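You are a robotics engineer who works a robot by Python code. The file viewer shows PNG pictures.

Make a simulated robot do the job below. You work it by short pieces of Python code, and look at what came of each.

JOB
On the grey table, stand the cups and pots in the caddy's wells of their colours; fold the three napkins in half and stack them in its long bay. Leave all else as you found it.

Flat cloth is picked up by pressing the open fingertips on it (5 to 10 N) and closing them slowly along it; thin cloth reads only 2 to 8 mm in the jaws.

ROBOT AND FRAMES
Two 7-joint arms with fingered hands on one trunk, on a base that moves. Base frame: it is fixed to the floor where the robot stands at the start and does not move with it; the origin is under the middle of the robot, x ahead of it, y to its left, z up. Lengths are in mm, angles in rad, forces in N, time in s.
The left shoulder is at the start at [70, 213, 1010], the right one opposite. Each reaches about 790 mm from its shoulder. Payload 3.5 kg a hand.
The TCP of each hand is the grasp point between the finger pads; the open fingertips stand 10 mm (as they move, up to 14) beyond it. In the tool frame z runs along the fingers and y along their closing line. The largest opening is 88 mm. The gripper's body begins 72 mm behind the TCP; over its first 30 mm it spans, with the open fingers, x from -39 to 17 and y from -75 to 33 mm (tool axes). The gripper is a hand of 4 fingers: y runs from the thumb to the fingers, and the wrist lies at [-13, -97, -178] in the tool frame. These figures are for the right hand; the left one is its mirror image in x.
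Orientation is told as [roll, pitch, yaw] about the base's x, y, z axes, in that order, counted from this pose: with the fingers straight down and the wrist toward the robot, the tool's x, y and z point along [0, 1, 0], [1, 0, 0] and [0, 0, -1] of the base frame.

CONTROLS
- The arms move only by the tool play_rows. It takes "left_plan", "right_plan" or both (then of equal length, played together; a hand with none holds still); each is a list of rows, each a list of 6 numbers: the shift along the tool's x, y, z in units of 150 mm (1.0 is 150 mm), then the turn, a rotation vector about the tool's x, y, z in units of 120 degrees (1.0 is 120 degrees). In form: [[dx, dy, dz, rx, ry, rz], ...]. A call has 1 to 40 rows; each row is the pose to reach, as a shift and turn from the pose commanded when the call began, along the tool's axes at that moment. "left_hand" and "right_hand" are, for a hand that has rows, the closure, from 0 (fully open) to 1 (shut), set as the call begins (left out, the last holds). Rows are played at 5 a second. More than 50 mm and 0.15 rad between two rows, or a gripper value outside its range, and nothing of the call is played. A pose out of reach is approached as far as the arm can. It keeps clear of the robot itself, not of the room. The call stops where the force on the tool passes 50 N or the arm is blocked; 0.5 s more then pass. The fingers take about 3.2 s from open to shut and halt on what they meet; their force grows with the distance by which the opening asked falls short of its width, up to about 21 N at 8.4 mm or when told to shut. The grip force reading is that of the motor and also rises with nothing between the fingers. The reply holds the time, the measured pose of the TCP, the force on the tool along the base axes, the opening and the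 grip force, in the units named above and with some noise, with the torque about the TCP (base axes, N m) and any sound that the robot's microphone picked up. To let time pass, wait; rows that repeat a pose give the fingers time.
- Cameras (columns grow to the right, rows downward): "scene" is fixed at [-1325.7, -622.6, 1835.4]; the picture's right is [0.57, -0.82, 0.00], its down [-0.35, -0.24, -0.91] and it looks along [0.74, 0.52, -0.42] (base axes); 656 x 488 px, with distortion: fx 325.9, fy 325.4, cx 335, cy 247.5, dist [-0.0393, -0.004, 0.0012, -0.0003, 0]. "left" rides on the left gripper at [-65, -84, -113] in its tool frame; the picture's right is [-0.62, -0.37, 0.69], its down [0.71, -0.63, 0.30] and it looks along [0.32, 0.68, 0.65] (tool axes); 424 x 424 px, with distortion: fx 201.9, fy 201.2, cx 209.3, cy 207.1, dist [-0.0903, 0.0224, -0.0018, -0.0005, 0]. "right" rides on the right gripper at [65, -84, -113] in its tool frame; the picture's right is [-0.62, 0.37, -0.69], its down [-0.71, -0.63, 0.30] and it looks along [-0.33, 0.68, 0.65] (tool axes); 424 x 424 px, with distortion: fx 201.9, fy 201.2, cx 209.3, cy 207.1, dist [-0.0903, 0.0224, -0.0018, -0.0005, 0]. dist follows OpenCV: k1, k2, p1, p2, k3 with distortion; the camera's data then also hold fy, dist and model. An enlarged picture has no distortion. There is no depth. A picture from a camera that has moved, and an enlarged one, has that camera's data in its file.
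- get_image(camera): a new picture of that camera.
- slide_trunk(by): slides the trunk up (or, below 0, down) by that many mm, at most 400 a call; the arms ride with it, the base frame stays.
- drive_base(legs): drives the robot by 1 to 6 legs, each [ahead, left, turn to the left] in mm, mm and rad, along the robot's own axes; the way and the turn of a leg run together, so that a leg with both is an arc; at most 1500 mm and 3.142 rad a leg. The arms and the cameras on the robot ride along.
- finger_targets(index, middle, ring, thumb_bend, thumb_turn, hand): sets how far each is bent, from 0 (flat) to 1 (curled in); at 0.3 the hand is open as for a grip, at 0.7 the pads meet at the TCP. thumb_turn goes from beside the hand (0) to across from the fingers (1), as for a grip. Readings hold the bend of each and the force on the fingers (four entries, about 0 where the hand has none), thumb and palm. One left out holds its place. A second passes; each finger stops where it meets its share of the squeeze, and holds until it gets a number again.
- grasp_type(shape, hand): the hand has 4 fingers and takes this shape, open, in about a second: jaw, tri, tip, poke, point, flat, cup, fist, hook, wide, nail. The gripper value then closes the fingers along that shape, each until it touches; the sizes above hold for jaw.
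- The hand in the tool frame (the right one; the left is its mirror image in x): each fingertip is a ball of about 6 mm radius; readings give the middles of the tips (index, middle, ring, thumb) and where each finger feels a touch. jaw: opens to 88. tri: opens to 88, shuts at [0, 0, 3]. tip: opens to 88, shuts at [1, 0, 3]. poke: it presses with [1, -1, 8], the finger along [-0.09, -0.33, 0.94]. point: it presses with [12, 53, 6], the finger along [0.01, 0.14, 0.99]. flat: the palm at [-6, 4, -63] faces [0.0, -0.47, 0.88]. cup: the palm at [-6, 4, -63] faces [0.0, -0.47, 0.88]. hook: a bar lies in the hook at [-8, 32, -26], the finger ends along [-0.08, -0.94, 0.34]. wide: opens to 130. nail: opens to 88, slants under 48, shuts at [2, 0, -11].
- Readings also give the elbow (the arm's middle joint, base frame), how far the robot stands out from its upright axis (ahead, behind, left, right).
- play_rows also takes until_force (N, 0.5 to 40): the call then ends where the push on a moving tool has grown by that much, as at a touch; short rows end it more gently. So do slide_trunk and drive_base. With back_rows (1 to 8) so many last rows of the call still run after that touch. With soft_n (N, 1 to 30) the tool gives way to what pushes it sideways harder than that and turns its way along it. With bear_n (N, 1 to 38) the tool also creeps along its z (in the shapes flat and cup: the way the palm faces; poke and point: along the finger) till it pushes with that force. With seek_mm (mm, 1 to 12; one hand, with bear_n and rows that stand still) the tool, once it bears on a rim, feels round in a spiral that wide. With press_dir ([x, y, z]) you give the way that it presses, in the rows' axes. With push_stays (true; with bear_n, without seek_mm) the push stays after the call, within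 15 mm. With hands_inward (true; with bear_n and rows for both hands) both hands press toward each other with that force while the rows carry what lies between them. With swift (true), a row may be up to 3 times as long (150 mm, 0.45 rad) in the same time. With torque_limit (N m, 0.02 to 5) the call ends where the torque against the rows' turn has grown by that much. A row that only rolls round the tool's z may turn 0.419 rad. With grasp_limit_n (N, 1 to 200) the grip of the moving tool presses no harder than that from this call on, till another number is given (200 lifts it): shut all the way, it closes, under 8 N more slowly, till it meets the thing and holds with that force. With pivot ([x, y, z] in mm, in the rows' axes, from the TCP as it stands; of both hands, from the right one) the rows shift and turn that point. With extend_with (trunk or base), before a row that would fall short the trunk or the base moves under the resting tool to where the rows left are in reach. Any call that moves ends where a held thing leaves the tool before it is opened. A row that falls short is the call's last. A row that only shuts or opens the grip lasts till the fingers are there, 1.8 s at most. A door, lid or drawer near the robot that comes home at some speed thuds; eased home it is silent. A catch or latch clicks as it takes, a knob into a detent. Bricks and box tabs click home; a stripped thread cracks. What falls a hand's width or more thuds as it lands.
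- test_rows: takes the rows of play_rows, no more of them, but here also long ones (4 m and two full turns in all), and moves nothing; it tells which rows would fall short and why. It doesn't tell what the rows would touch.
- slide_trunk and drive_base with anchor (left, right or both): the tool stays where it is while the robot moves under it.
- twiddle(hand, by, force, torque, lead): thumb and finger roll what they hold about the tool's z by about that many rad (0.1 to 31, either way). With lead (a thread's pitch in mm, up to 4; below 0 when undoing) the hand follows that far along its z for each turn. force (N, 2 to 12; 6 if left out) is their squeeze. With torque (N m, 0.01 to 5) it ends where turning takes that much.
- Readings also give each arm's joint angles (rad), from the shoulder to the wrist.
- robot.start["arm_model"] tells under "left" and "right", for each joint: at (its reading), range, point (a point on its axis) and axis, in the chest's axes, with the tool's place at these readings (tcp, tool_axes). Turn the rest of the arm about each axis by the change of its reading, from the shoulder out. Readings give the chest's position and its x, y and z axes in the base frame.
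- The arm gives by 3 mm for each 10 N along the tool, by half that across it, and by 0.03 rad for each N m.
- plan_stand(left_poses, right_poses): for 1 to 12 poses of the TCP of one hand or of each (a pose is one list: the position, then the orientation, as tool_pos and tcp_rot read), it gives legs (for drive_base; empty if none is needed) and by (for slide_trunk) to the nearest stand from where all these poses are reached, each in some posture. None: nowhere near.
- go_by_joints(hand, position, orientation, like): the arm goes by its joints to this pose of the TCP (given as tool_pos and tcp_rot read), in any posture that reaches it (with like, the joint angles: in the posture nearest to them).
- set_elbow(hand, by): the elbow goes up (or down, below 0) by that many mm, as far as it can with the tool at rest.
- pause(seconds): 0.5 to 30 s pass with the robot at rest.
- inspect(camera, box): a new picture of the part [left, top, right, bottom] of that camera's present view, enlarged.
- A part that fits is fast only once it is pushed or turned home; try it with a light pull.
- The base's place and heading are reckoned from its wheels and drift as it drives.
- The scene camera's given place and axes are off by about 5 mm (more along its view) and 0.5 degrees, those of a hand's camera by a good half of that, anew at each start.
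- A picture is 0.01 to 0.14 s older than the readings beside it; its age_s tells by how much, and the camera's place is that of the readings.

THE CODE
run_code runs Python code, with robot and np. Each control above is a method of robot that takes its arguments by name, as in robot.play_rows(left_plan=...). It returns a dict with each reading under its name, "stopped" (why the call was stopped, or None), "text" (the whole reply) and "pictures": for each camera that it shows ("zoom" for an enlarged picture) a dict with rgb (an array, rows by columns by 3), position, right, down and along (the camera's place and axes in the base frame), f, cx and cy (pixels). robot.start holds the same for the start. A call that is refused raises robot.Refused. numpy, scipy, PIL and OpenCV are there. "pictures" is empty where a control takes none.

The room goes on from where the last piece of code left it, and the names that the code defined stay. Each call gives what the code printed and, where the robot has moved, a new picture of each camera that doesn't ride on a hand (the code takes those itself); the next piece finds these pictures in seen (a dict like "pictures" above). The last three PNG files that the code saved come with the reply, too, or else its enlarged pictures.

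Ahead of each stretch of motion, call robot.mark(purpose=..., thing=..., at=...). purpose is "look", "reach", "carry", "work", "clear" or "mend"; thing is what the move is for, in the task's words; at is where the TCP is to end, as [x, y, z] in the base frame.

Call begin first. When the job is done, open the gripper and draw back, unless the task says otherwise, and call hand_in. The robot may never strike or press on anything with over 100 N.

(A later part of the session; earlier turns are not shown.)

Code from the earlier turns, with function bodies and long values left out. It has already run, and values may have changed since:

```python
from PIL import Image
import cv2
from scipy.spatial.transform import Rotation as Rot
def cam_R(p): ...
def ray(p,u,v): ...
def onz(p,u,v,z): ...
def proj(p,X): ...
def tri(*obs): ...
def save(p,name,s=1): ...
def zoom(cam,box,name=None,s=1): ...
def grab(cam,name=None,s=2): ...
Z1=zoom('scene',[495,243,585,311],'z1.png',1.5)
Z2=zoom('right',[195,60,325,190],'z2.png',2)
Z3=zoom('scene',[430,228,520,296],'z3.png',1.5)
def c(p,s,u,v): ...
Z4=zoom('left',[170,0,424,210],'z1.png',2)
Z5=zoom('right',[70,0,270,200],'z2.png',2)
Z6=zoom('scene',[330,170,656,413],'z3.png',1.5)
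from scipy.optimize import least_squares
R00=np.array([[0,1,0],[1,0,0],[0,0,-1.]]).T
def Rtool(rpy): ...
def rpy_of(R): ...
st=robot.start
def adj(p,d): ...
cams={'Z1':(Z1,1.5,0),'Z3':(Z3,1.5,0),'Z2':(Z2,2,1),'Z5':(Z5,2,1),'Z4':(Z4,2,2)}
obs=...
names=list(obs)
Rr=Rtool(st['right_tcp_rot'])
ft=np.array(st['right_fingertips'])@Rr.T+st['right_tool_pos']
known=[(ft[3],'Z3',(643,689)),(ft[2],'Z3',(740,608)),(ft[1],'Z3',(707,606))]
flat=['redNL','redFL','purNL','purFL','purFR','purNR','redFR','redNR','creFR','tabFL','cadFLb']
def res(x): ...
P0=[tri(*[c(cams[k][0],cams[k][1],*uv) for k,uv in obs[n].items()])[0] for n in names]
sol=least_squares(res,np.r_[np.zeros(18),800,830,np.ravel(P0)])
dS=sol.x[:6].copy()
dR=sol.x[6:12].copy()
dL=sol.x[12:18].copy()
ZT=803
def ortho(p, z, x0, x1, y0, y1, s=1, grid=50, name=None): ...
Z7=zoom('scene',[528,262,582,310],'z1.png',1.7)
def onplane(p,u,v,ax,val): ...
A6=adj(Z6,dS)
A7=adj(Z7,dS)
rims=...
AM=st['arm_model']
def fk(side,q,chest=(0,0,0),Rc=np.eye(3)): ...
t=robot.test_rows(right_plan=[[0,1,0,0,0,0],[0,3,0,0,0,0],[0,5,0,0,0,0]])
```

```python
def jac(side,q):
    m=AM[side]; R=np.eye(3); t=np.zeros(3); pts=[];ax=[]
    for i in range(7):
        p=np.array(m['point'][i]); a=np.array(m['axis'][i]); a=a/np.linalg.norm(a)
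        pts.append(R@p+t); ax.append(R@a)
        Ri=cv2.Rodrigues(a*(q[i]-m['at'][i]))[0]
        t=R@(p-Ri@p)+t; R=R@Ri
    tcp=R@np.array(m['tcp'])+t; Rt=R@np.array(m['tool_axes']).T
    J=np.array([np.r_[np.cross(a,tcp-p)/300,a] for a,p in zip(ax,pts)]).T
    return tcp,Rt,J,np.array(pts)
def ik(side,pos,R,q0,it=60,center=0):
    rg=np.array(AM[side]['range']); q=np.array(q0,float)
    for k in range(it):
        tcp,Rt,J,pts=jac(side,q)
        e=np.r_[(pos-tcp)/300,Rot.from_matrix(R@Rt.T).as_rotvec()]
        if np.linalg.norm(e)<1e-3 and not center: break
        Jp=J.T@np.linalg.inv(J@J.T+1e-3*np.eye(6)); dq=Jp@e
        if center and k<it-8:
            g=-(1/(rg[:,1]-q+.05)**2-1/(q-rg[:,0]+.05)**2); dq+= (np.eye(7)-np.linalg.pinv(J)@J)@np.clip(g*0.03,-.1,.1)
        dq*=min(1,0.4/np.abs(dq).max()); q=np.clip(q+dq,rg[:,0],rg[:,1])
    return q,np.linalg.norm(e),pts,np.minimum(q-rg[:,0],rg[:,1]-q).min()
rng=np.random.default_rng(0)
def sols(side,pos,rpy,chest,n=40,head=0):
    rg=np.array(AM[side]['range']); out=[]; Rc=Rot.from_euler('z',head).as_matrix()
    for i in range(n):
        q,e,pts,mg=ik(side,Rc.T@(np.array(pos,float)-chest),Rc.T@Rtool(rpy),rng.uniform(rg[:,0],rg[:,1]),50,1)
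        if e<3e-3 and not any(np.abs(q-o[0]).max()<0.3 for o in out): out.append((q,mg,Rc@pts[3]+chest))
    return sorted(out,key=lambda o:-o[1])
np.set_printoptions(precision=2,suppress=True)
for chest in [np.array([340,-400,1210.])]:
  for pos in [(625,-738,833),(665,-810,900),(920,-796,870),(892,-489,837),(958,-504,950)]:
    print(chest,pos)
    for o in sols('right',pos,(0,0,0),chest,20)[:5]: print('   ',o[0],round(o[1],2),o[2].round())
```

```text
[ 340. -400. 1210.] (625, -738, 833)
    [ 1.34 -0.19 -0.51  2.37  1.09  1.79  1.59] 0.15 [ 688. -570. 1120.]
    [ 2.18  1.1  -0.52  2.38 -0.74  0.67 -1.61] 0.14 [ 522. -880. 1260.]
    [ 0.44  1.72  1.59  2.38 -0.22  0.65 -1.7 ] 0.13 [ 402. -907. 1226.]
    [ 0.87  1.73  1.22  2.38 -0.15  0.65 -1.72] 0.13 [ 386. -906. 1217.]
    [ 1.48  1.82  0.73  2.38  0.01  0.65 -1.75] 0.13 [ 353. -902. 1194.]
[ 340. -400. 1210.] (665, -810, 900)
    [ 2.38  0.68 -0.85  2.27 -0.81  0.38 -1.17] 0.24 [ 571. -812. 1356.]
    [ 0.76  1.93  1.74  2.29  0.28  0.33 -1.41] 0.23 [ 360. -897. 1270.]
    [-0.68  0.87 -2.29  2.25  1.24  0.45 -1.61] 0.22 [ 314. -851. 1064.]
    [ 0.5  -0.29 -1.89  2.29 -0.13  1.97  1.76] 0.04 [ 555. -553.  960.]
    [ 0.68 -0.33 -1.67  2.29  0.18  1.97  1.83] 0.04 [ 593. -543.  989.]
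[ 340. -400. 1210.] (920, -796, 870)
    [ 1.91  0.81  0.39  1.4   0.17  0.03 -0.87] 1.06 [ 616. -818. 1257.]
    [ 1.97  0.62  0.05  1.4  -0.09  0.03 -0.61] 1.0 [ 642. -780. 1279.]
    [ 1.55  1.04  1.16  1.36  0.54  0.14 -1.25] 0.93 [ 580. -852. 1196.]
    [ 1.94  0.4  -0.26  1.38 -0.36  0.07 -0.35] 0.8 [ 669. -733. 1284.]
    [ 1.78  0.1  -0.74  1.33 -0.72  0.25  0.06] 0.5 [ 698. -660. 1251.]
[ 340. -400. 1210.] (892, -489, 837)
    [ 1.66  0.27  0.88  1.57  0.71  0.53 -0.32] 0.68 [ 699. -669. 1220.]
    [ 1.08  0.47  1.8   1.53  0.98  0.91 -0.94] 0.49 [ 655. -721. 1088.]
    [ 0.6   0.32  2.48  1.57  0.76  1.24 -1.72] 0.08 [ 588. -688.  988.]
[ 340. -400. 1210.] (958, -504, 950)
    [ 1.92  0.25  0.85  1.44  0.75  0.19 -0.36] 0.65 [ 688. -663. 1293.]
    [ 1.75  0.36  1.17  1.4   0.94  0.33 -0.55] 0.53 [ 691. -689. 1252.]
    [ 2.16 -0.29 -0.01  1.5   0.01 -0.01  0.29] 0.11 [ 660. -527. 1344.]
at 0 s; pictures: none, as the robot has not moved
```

```python
def family(side,pos,rpy,chest,head=0,n=12):
    Rc=Rot.from_euler('z',head).as_matrix(); P=Rc.T@(np.array(pos,float)-chest); R=Rc.T@Rtool(rpy)
    rg=np.array(AM[side]['range']); out=[]
    for i in range(n):
        q,e,pts,mg=ik(side,P,R,rng.uniform(rg[:,0],rg[:,1]),40)
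        if e>3e-3 or any(np.abs(q-o[0]).max()<0.25 for o in out): continue
        for sgn in (1,-1):
            qq=q.copy(); prev=None
            for k in range(70):
                J=jac(side,qq)[2]; nv=np.linalg.svd(J)[2][-1]
                if prev is None: nv=nv*sgn
                elif nv@prev<0: nv=-nv
                prev=nv
                qq,e,pts,mg=ik(side,P,R,qq+nv*0.15,6)
                if e>3e-3 or mg<0.01: break
                out.append((qq.copy(),mg,Rc@pts[3]+chest))
    return out
for chest in [np.array([330,-370,1130.]),np.array([330,-370,1240.])]:
  for pos,yaw in [((625,-738,833),0),((625,-738,833),-.5),((665,-810,900),0),((665,-810,900),-.5),((920,-796,870),0),((892,-489,837),0),((958,-504,950),0)]:
    f=[o for o in family('right',pos,(0,0,yaw),chest) if o[2][1]>-790]
    f.sort(key=lambda o:-o[1]); print(chest,pos,yaw,(f[0][0],round(f[0][1],2),f[0][2].round()) if f else None)
print('leg',[onplane(*c(A6,1.5,*uv),1,-70) for uv in [(222,582),(240,380),(322,450),(333,350)]])
print('green',onz(*c(adj(Z3,dS),1.5,328,152),830), tri(c(adj(Z3,dS),1.5,328,152),c(adj(Z4,dL),2,20,426)))
Z8=zoom('scene',[385,270,475,390],'z1.png',1.7)
```

```text
[ 330. -370. 1130.] (625, -738, 833) 0 (array([ 2.08,  0.46, -0.99,  2.48, -1.33,  0.48, -1.35]), np.float64(0.04), array([ 627., -734., 1240.]))
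[ 330. -370. 1130.] (625, -738, 833) -0.5 None
[ 330. -370. 1130.] (665, -810, 900) 0 (array([ 2.34,  0.35, -1.17,  2.24, -1.15,  0.18, -0.95]), np.float64(0.27), array([ 600., -705., 1310.]))
[ 330. -370. 1130.] (665, -810, 900) -0.5 (array([ 2.02,  0.02, -1.3 ,  2.38, -1.26,  0.49, -0.34]), np.float64(0.13), array([ 667., -614., 1253.]))
[ 330. -370. 1130.] (920, -796, 870) 0 (array([ 2.13,  0.42, -0.34,  1.37, -0.38, -0.11, -0.35]), np.float64(0.82), array([ 637., -711., 1250.]))
[ 330. -370. 1130.] (892, -489, 837) 0 (array([ 1.93,  0.34,  0.79,  1.71,  0.72,  0.37, -0.25]), np.float64(0.74), array([ 672., -659., 1213.]))
[ 330. -370. 1130.] (958, -504, 950) 0 (array([ 2.12,  0.3 ,  0.79,  1.45,  0.76,  0.  , -0.38]), np.float64(0.7), array([ 655., -647., 1264.]))
[ 330. -370. 1240.] (625, -738, 833) 0 (array([ 1.76,  0.72, -0.53,  2.18, -1.14,  0.68, -1.36]), np.float64(0.32), array([ 611., -787., 1256.]))
[ 330. -370. 1240.] (625, -738, 833) -0.5 (array([ 1.45, -0.13, -0.82,  2.28, -0.95,  1.21,  0.09]), np.float64(0.23), array([ 689., -564., 1185.]))
[ 330. -370. 1240.] (665, -810, 900) 0 (array([ 2.12,  0.64, -0.83,  2.08, -0.99,  0.39, -1.06]), np.float64(0.43), array([ 600., -773., 1341.]))
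[ 330. -370. 1240.] (665, -810, 900) -0.5 (array([ 1.77,  0.14, -0.97,  2.21, -1.08,  0.82, -0.23]), np.float64(0.3), array([ 684., -647., 1282.]))
[ 330. -370. 1240.] (920, -796, 870) 0 (array([ 1.76,  0.79,  0.41,  1.2 ,  0.07, -0.06, -0.88]), np.float64(1.16), array([ 615., -783., 1255.]))
[ 330. -370. 1240.] (892, -489, 837) 0 (array([ 1.51,  0.4 ,  1.01,  1.49,  0.64,  0.58, -0.57]), np.float64(0.81), array([ 678., -674., 1208.]))
[ 330. -370. 1240.] (958, -504, 950) 0 (array([ 1.81,  0.34,  0.9 ,  1.38,  0.71,  0.23, -0.5 ]), np.float64(0.74), array([ 680., -657., 1292.]))
leg [array([384.22, -70.  ,  97.83]), array([329.22, -70.  , 722.28]), array([1210.49,  -70.  ,  -24.75]), array([1126.04,  -70.  ,  392.44])]
green [1121.3  -111.38  830.  ] (array([1192.94,  -97.04,  798.72]), [1.8, 1.8])
at 0 s; pictures: z1.png
```

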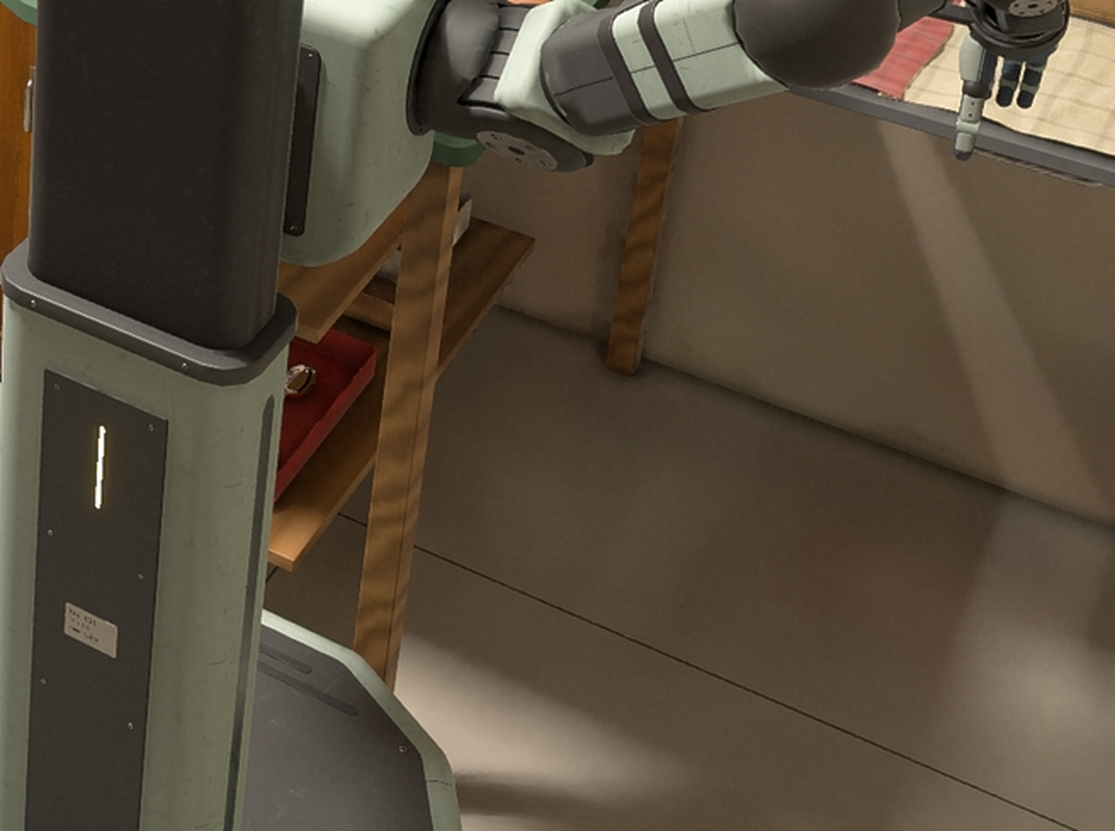

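```python
print('green corner',onz(*c(adj(Z8,dS),1.7,470,150),790))
Z9=zoom('left',[340,260,424,424],'z1.png',1.5)
chest=np.array([290,-390,1230.])
for pos,yaw in [((590,-735,940),0),((625,-738,833),0),((665,-810,833),0),((665,-810,900),0),((920,-796,870),0),((892,-489,837),0),((958,-504,870),0)]:
    f=[o for o in family('right',pos,(0,0,yaw),chest,n=8) if o[2][1]>-780]
    f.sort(key=lambda o:-o[1]); print(pos,yaw,(f[0][0],round(f[0][1],2),f[0][2].round()) if f else None)
```

```text
green corner [311.32 -91.64 790.  ]
(590, -735, 940) 0 None
(625, -738, 833) 0 (array([ 1.78,  0.46, -0.56,  2.17, -1.09,  0.76, -1.07]), np.float64(0.34), array([ 616., -745., 1261.]))
(665, -810, 833) 0 (array([ 1.86,  0.56, -0.6 ,  1.91, -0.9 ,  0.52, -0.86]), np.float64(0.56), array([ 597., -770., 1278.]))
(665, -810, 900) 0 (array([ 2.05,  0.43, -0.8 ,  2.07, -0.99,  0.45, -0.85]), np.float64(0.45), array([ 598., -743., 1334.]))
(920, -796, 870) 0 (array([ 1.73,  0.6 ,  0.27,  1.03, -0.02, -0.15, -0.65]), np.float64(1.0), array([ 607., -762., 1244.]))
(892, -489, 837) 0 (array([ 1.37,  0.36,  1.29,  1.26,  0.73,  0.56, -0.8 ]), np.float64(0.74), array([ 637., -678., 1167.]))
(958, -504, 870) 0 (array([ 1.23,  0.27,  1.77,  0.88,  0.78,  0.58, -1.32]), np.float64(0.68), array([ 636., -654., 1139.]))
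at 0 s; pictures: z1.png
```

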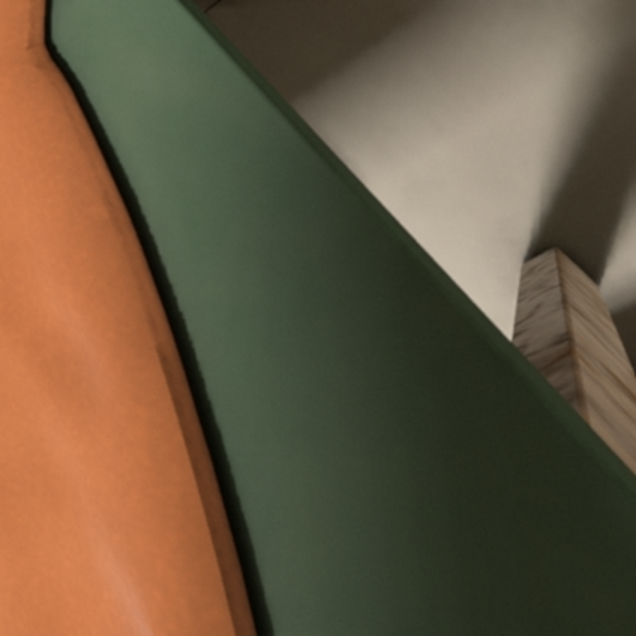

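```python
print('leg foot',[onz(*c(adj(Z9,dL),1.5,*uv),0) for uv in [(556,248),(524,262),(600,285)]])
chest=np.array([290,-390,1230.])
f=[o for o in family('right',(630,-735,925),(0,0,0),chest,n=25) if o[2][1]>-790]
f.sort(key=lambda o:-o[1]); print([(o[0],round(o[1],2),o[2].round()) for o in f[:3]])
qlike=f[0][0]
last={}
def show(r,sides=('left','right')):
    last.update({k:v for k,v in r.items() if k not in('pictures','text')})
    print('t',r.get('clock'),'stopped:',r['stopped'],'base',r.get('robot x, y, heading'),'chest',r.get('chest position'))
    for s in sides:
        print(' ',s,r[s+'_tool_pos'],r[s+'_tcp_rot'],'F',r[s+'_contact_force'],'gap',r[s+'_finger_gap'],'gf',r[s+'_gripper_force'],'ff',r[s+'_finger forces'],'\n     q',r[s+'_joint angles'],'elb',r[s+'_elbow'])
    return r
```

```text
leg foot [array([339.7 , -72.24,   0.  ]), array([341.44, -42.07,   0.  ]), array([306.03, -75.28,   0.  ])]
[(array([ 1.97,  0.19, -0.9 ,  2.4 , -1.32,  0.62, -1.03]), np.float64(0.11), array([ 628., -679., 1325.])), (array([ 2.04,  0.25, -0.85,  2.41, -1.22,  0.61, -1.04]), np.float64(0.11), array([ 617., -695., 1340.])), (array([ 2.11,  0.31, -0.8 ,  2.41, -1.11,  0.6 , -1.05]), np.float64(0.1), array([ 605., -711., 1354.]))]
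at 0 s; pictures: none, as the robot has not moved
```

```python
chest=np.array([260,-390,1230.])
f=[o for o in family('right',(625,-738,920),(0,0,0),chest,n=20) if o[2][1]>-770]
f.sort(key=lambda o:-o[1]); print([(o[0],round(o[1],2),o[2].round()) for o in f[:1]])
qlike=[o for o in f if abs(o[2][1]+725)<15][0][0]; print(qlike)
robot.mark(purpose='reach',thing='white cups on the grey table',at=[625,-738,920])
show(robot.slide_trunk(by=220))
show(robot.go_by_joints(hand='right',position=[363,-351,920],orientation=[0,0,0],like=[float(v) for v in qlike]))
```

```text
[(array([ 1.95,  0.1 , -0.89,  2.31, -1.25,  0.63, -0.83]), np.float64(0.2), array([ 606., -654., 1321.]))]
[ 2.2   0.37 -0.67  2.33 -0.84  0.58 -0.91]
t 3.2 stopped: None base [-2.0, -2.8, 0.002] chest [2.2, -2.9, 1229.3]
  left [495.4, -76.9, 1167.6] [0.003, -0.001, -0.007] F [-0.3, 0.0, -0.2] gap 87.6 gf 0.0 ff [0.0, 0.0, 0.0, 0.0, 0.0, 0.1] 
     q [2.506, -0.168, 1.066, 1.548, 1.021, -0.293, 0.15] elb [250.9, 139.0, 1452.0]
  right [308.3, -474.5, 1176.2] [-0.002, -0.004, -0.007] F [0.5, 0.3, 0.0] gap 87.6 gf 0.1 ff [0.0, 0.0, 0.0, 0.1, 0.0, 0.0] 
     q [0.714, 2.494, 2.438, 2.145, 0.613, -0.497, -1.114] elb [-60.1, -405.9, 1413.0]
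t 9.1 stopped: None base [-2.0, -2.8, 0.002] chest [3.2, -2.1, 1229.7]
  left [495.4, -76.2, 1168.9] [0.003, -0.001, -0.007] F [-0.1, -0.1, -0.1] gap 87.6 gf 0.2 ff [0.0, 0.1, 0.0, 0.0, 0.1, 0.0] 
     q [2.51, -0.166, 1.072, 1.552, 1.025, -0.293, 0.152] elb [251.0, 138.8, 1453.0]
  right [362.9, -351.2, 919.9] [0.0, 0.0, 0.003] F [0.0, 0.0, 0.1] gap 87.6 gf 0.0 ff [0.0, 0.0, 0.1, 0.0, 0.0, 0.0] 
     q [2.229, 0.396, -0.679, 2.353, -0.84, 0.574, -0.951] elb [294.0, -344.2, 1374.1]
at 9 s; pictures: scene
```

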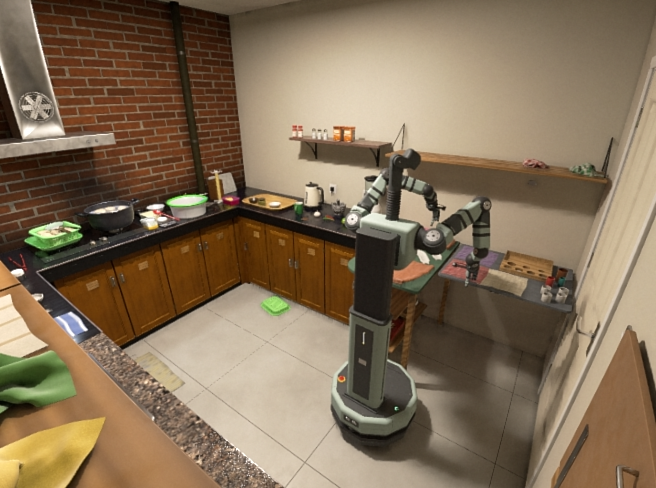

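```python
S_start=zoom('scene',[440,222,585,330]); S_nap=zoom('scene',[438,236,528,304]); S_cad=zoom('scene',[498,243,578,303])
R1=grab('right'); L1=grab('left')
show(robot.drive_base(legs=[[25,-385,0],[237,-2,0]]))
R2=grab('right','r.png'); L2=grab('left','l.png')
save(S_start,'z1.png',1.6)
```

```text
t 14.0 stopped: None base [256.7, -377.8, 0.0] chest [260.6, -378.6, 1229.4]
  left [752.5, -452.3, 1168.5] [0.004, -0.002, -0.005] F [0.0, 0.0, 0.0] gap 87.6 gf 0.0 ff [0.1, 0.0, 0.1, 0.0, 0.0, 0.1] 
     q [2.51, -0.166, 1.072, 1.553, 1.025, -0.293, 0.152] elb [507.1, -237.9, 1453.0]
  right [620.3, -727.2, 920.0] [0.0, 0.002, 0.005] F [0.0, 0.2, 0.3] gap 87.6 gf 0.0 ff [0.0, 0.0, 0.0, 0.0, 0.0, 0.0] 
     q [2.229, 0.398, -0.679, 2.354, -0.841, 0.574, -0.955] elb [551.1, -720.0, 1374.0]
at 14 s; pictures: scene, r.png, l.png, z1.png
```

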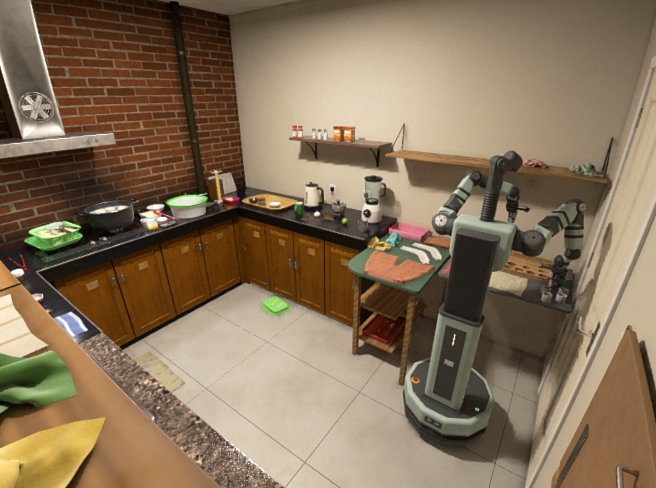

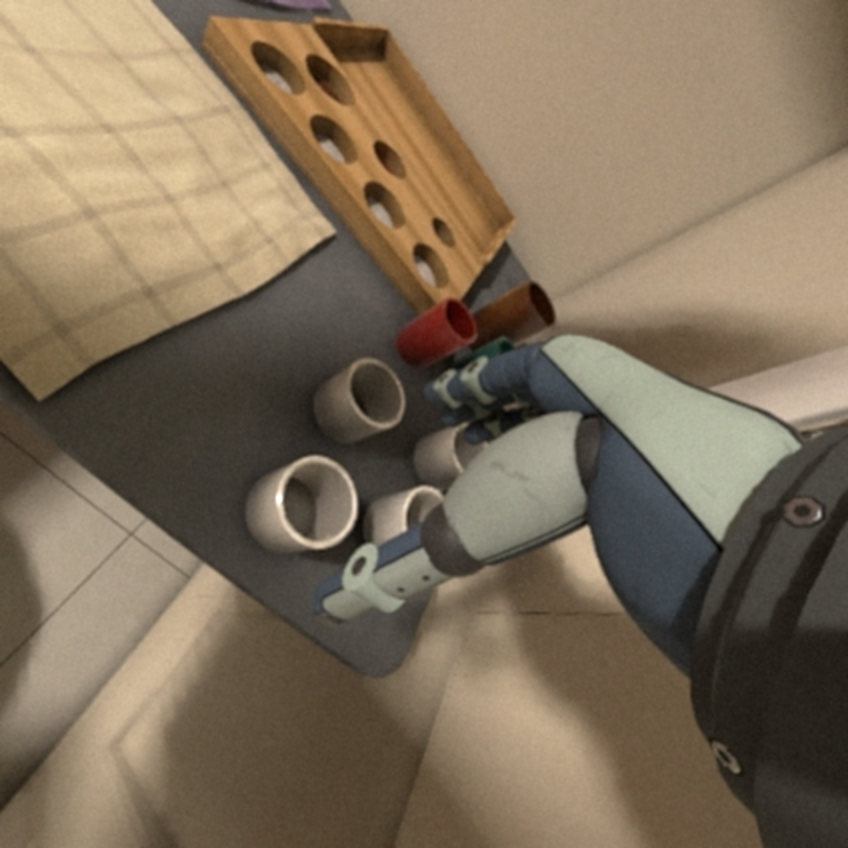

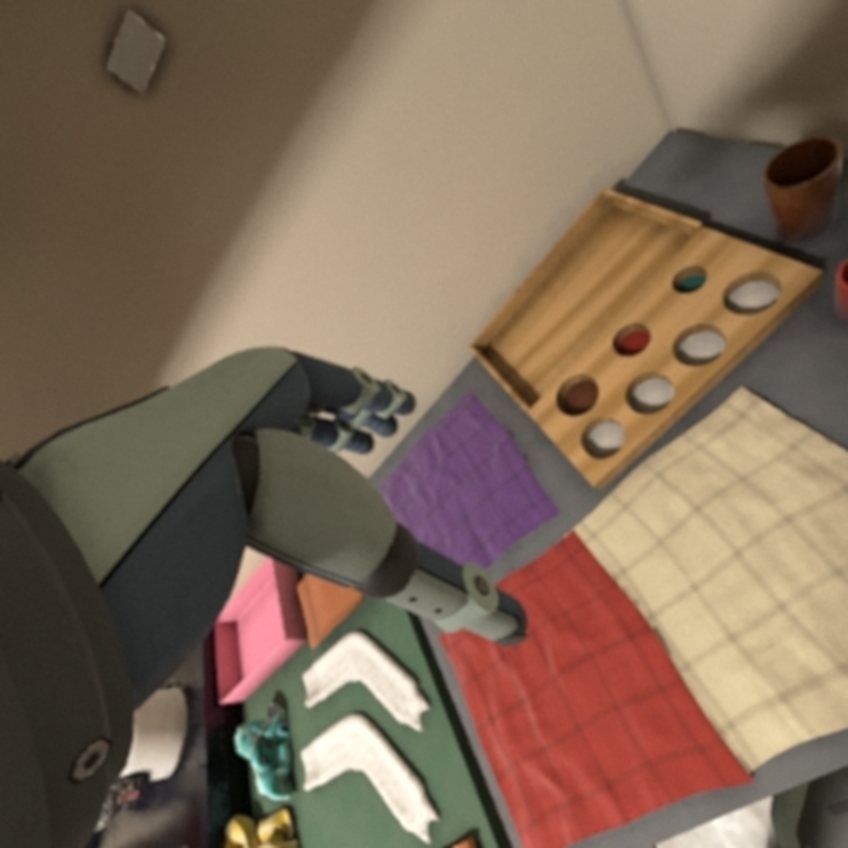

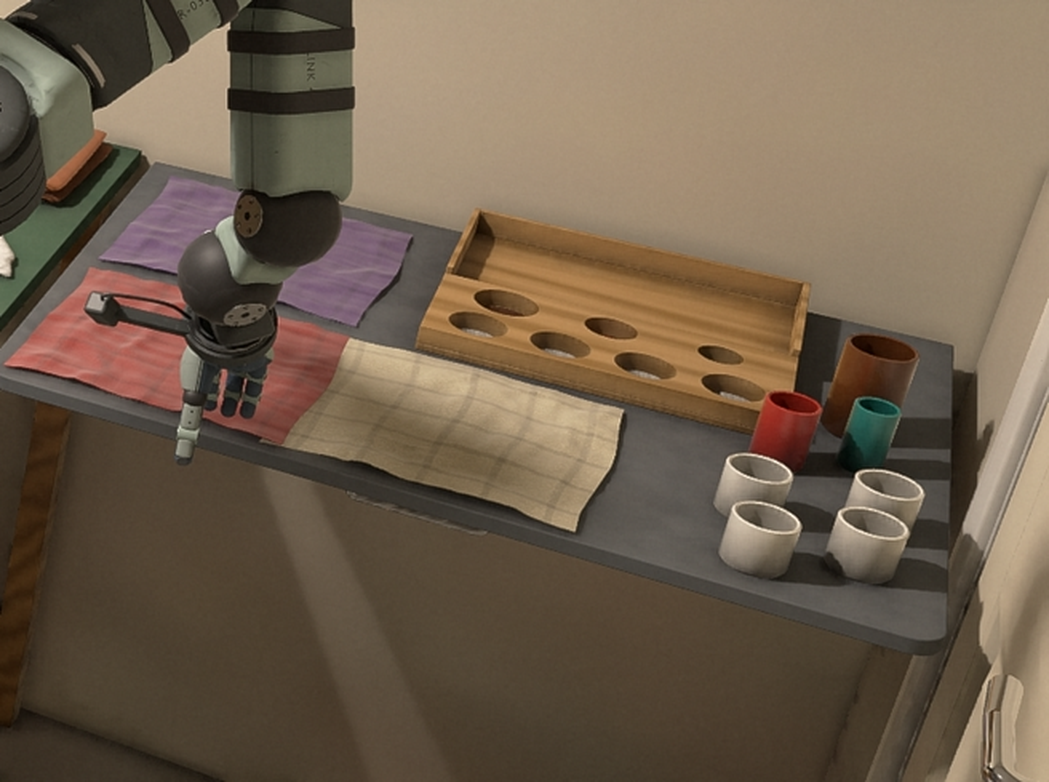

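```python
Ra=zoom('right',[115,165,235,285],'z1.png',2)
Rb=zoom('right',[95,0,285,190],'z2.png',2)
La=zoom('left',[230,65,424,259],'z3.png',2)
```

```text
at 14 s; pictures: z1.png, z2.png, z3.png
```

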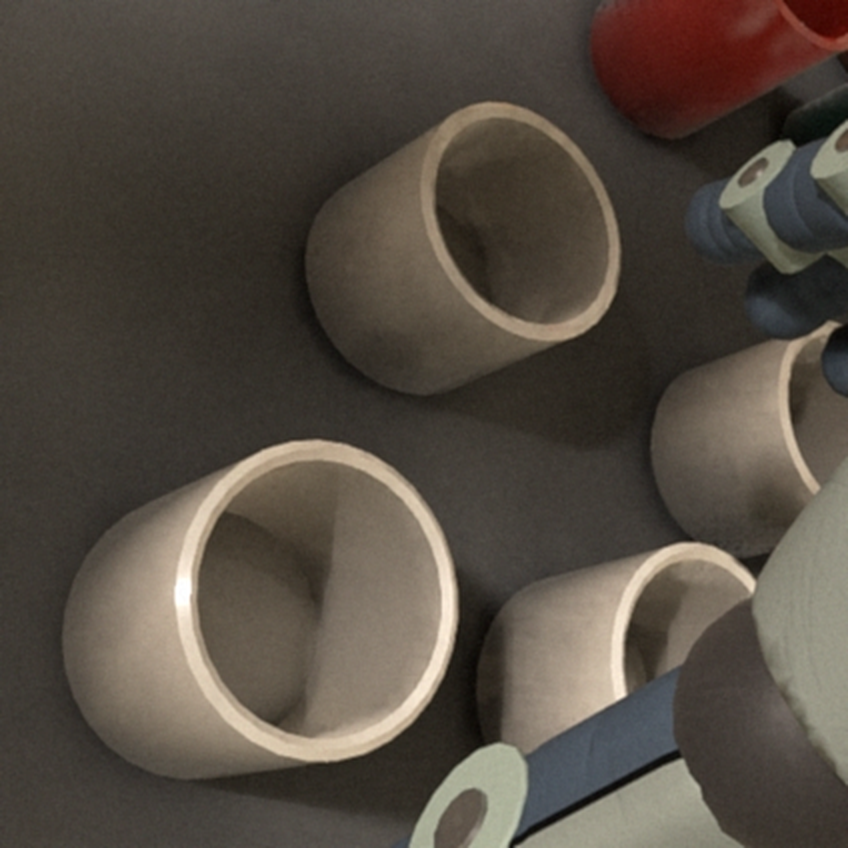

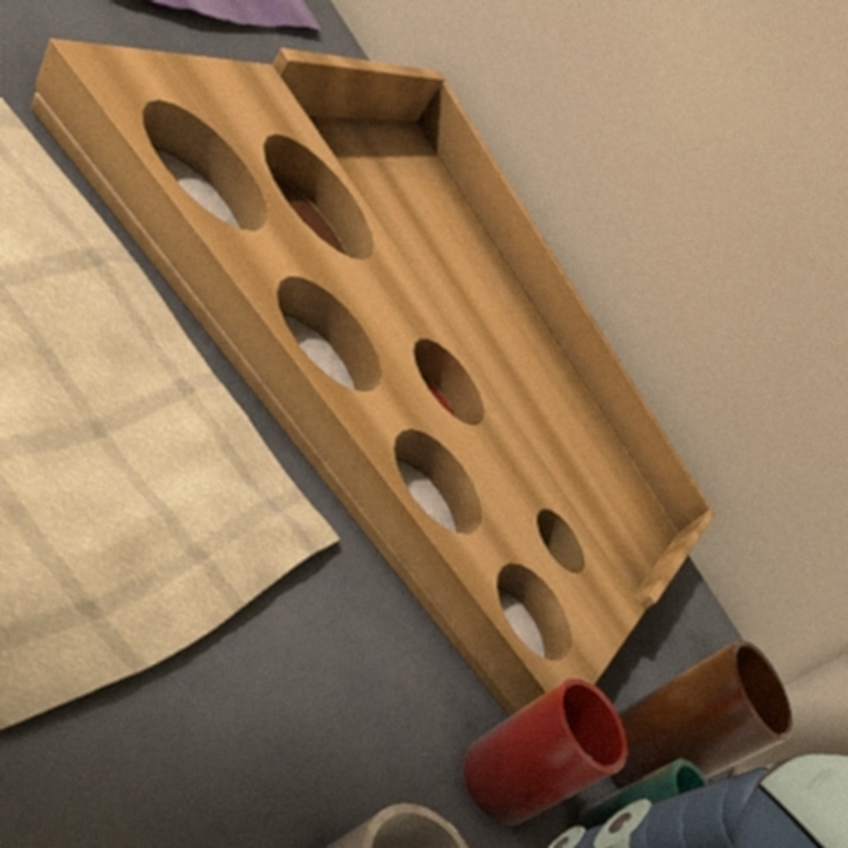

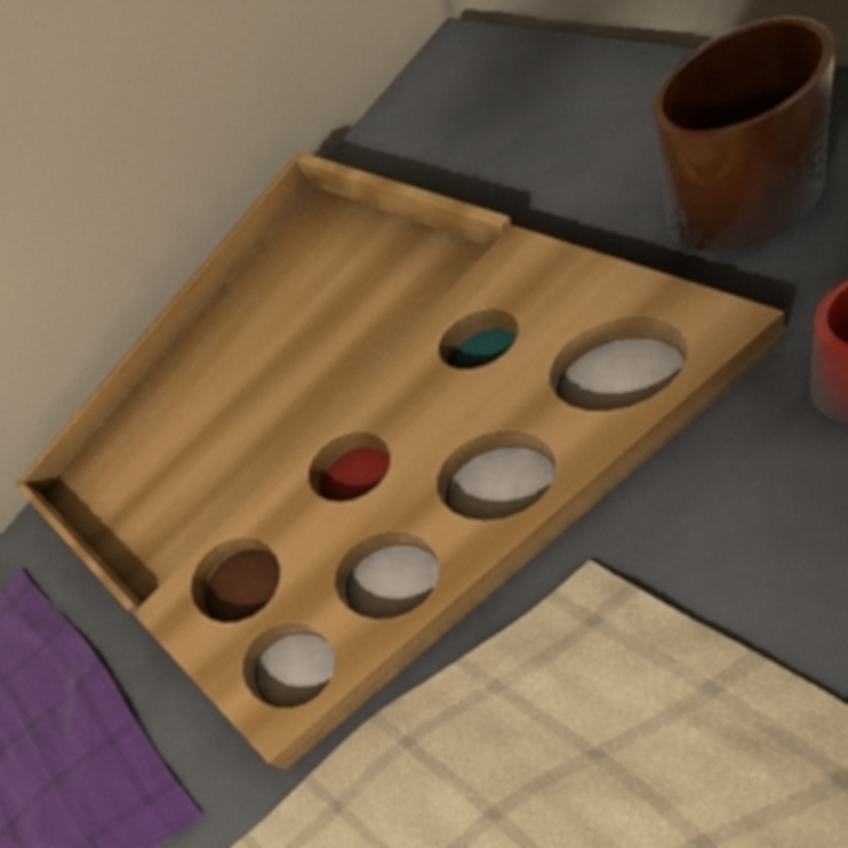

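```python
from scipy.ndimage import map_coordinates, gaussian_filter
def circ(C,r,n=72,a0=0,a1=2*np.pi):
    a=np.linspace(a0,a1,n,endpoint=False); return np.stack([C[0]+r*np.cos(a),C[1]+r*np.sin(a),np.full(n,C[2])],1)
def snap(p,pts,w=3,sig=0.8):
    """pts: closed polyline in px; returns edge points by strongest colour gradient along the normal"""
    im=gaussian_filter(p['rgb'].astype(float),(sig,sig,0))
    t=np.roll(pts,-1,0)-np.roll(pts,1,0); nn=np.stack([t[:,1],-t[:,0]],1); nn/=np.linalg.norm(nn,axis=1)[:,None]
    s=np.arange(-w,w+.01,.25); out=[];gs=[]
    for P,N in zip(pts,nn):
        Q=P+s[:,None]*N
        v=np.stack([map_coordinates(im[...,k],[Q[:,1],Q[:,0]],order=3,mode='nearest',prefilter=False) for k in range(3)],1)
        g=np.linalg.norm(np.gradient(v,axis=0),axis=1); i=int(np.argmax(g))
        if 0<i<len(s)-1: out.append(Q[i]); gs.append(g[i])
    return np.array(out),np.array(gs)
def backp(p,uv,z):
    uv=np.atleast_2d(uv).astype(float)
    if p.get('dist') is not None: return np.array([onz(p,u,v,z) for u,v in uv])
    d=np.c_[(uv[:,0]-p['cx'])/p['f'],(uv[:,1]-p['cy'])/p['f'],np.ones(len(uv))]@cam_R(p); o=np.array(p['position'])
    return o+d*((z-o[2])/d[:,2])[:,None]
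def fitc(p,uv,z,r=None,init=None):
    X=backp(p,uv,z)[:,:2]; c0=X.mean(0) if init is None else np.array(init[:2],float)
    f=lambda x: np.linalg.norm(X-x[:2],axis=1)-(x[2] if r is None else r)
    s=least_squares(f,np.r_[c0,np.linalg.norm(X-c0,axis=1).mean()],loss='soft_l1',f_scale=0.3)
    return np.r_[s.x[:2],z],(s.x[2] if r is None else r),np.median(np.abs(f(s.x)))
def px(s,L): return (np.array(L,float)+.5)/s-.5
def ring(p,s,clicks,z,w=2.5):
    C,r,_=fitc(p,px(s,clicks),z)
    for k in range(2):
        e,g=snap(p,proj(p,circ(C,r)),w); C,r,m=fitc(p,e,z,init=C)
    X=backp(p,e,z)[:,:2]; d=np.abs(np.linalg.norm(X-C[:2],axis=1)-r); e=e[d<max(0.4,3*m)]
    return e,C,r,m
E={}
clk={
('Ra','wA'):[(320,438),(459,610),(320,762),(175,590),(420,498),(230,470)],
('Ra','wC'):[(495,101),(621,255),(545,341),(420,190),(470,305),(575,150)],
('Rb','w1'):[(158,100),(143,120),(250,231),(267,208),(215,135),(190,192)],
('Rb','w2'):[(293,277),(277,298),(364,391),(381,368),(345,305),(312,358)],
('Rb','w3'):[(411,429),(394,452),(465,533),(482,508),(455,455),(420,503)],
('Rb','w4'):[(512,563),(497,585),(555,660),(571,635),(550,587),(517,633)],
('Rb','b1'):[(275,135),(264,150),(361,258),(373,242),(332,170),(303,220)],
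('Rb','b2'):[(425,339),(414,354),(473,425),(484,408),(460,362),(437,400)],
('Rb','b3'):[(547,509),(537,523),(575,573),(585,558),(570,524),(551,557)],
('Rb','red'):[(577,679),(559,705),(610,775),(628,750),(610,700),(575,750)],
('Rb','brown'):[(745,642),(733,662),(783,740),(793,720),(775,670),(750,712)],
('La','w1'):[(244,672),(293,624),(335,662),(285,707)],
('La','w2'):[(336,582),(395,531),(440,570),(383,618)],
('La','w3'):[(437,485),(510,431),(556,467),(485,519)],
('La','w4'):[(549,378),(640,317),(686,350),(600,409)],
('La','b1'):[(192,587),(240,538),(280,573),(232,622)],
('La','b2'):[(309,474),(358,432),(390,460),(342,501)],
('La','b3'):[(439,347),(490,310),(518,329),(466,368)],
('La','brown'):[(655,108),(700,45),(800,16),(835,50),(790,105),(700,140)]}
V={'Ra':Ra,'Rb':Rb,'La':La}
zs=dict(wA=843,wC=843,red=862,brown=882)
for (v,n),cl in clk.items():
    e,C,r,m=ring(V[v],2,cl,zs.get(n,827)); E[(v,n)]=e; print(v,n,C,round(r,2),round(m,2),len(e))
# cup feet
print('wA foot',fitc(Ra,px(2,[(63,640),(75,700),(120,757),(180,778),(80,572),(120,520)]),803))
print('wC foot',fitc(Ra,px(2,[(305,265),(322,325),(370,377),(420,393),(318,215)]),803))
print('red foot',fitc(Rb,px(2,[(465,765),(473,795),(492,818),(510,823),(470,748)]),803))
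def tooltip(r,side): return np.array(r[side+'_fingertips'])@Rtool(r[side+'_tcp_rot']).T+r[side+'_tool_pos']
print((proj(Ra,tooltip(last,'right'))+.5)*2,(proj(R2,tooltip(last,'right'))+.5)*2)
```

```text
Ra wA [ 633.47 -731.72  843.  ] 24.41 0.03 72
Ra wC [ 718.29 -721.14  843.  ] 24.52 0.04 70
Rb w1 [ 901.75 -479.38  827.  ] 25.56 0.04 62
Rb w2 [ 902.55 -549.98  827.  ] 25.6 0.18 64
Rb w3 [ 903.27 -620.66  827.  ] 25.53 0.18 65
Rb w4 [ 904.14 -691.53  827.  ] 25.58 0.28 70
Rb b1 [ 967.91 -493.66  827.  ] 28.52 0.04 65
Rb b2 [ 968.98 -584.75  827.  ] 22.42 0.02 67
Rb b3 [ 969.94 -675.89  827.  ] 18.37 0.02 68
Rb red [ 827.44 -736.11  862.  ] 19.59 0.63 62
Rb brown [ 950.04 -795.38  882.  ] 26.02 0.3 53
La w1 [ 886.1  -480.97  827.  ] 25.25 0.22 67
La w2 [ 886.09 -551.45  827.  ] 25.2 0.13 67
La w3 [ 886.1  -621.74  827.  ] 25.11 0.13 68
La w4 [ 886.25 -692.02  827.  ] 25.18 0.14 61
La b1 [ 950.64 -495.86  827.  ] 27.96 0.06 72
La b2 [ 950.57 -586.5   827.  ] 22.01 0.05 72
La b3 [ 950.48 -676.82  827.  ] 18.01 0.08 72
La brown [ 916.03 -792.11  882.  ] 26.45 0.57 54
wA foot (array([ 633.35, -731.71,  803.  ]), np.float64(24.112398069891807), np.float64(0.133300320185624))
wC foot (array([ 717.48, -720.82,  803.  ]), np.float64(23.75899301662658), np.float64(0.05072000385065323))
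red foot (array([ 828.58, -735.14,  803.  ]), np.float64(19.884274045873944), np.float64(0.1899012321413558))
[[715.85 244.24]
 [775.31 320.66]
 [853.53 389.04]
 [363.54 995.47]] [[433.36 400.34]
 [450.74 422.61]
 [473.51 442.48]
 [332.66 613.6 ]]
at 14 s; pictures: none, as the robot has not moved
```

```python
Rt=zoom('right',[146,273,206,333],'z1.png',2)
Rf=zoom('right',[205,172,265,232],'z2.png',2)
Lt=zoom('left',[215,275,275,335]); Lf=zoom('left',[155,175,215,235])
Image.fromarray(np.hstack([Lt['rgb'],Lf['rgb']])).resize((1696,848),Image.LANCZOS).save('z3.png')
print((proj(Rt,tooltip(last,'right'))+.5)*2,(proj(Rf,tooltip(last,'right'))+.5)*2,(proj(Lt,tooltip(last,'left'))+.5)*2,(proj(Lf,tooltip(last,'left'))+.5)*2)
print(last['right_fingertips'],last['left_fingertips'])
```

```text
[[ 964.38 -962.99]
 [1077.09 -818.15]
 [1225.36 -688.53]
 [ 296.58  460.97]] [[ 158.91  392.31]
 [ 280.37  548.4 ]
 [ 440.16  688.08]
 [-560.76 1926.87]] [[-154.61 -969.86]
 [-264.58 -838.39]
 [-405.88 -712.15]
 [ 502.65  401.2 ]] [[ 661.02  364.65]
 [ 541.84  507.13]
 [ 388.71  643.94]
 [1373.3  1850.49]]
[[5.8, 49.3, 1.7], [-8.6, 49.7, 2.7], [-23.2, 49.5, -0.4], [0.4, -50.5, 0.0]] [[-4.9, 49.1, 2.0], [9.3, 50.7, 3.4], [23.4, 50.0, 0.1], [-0.2, -49.9, 0.7]]
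at 14 s; pictures: z1.png, z2.png, z3.png
```

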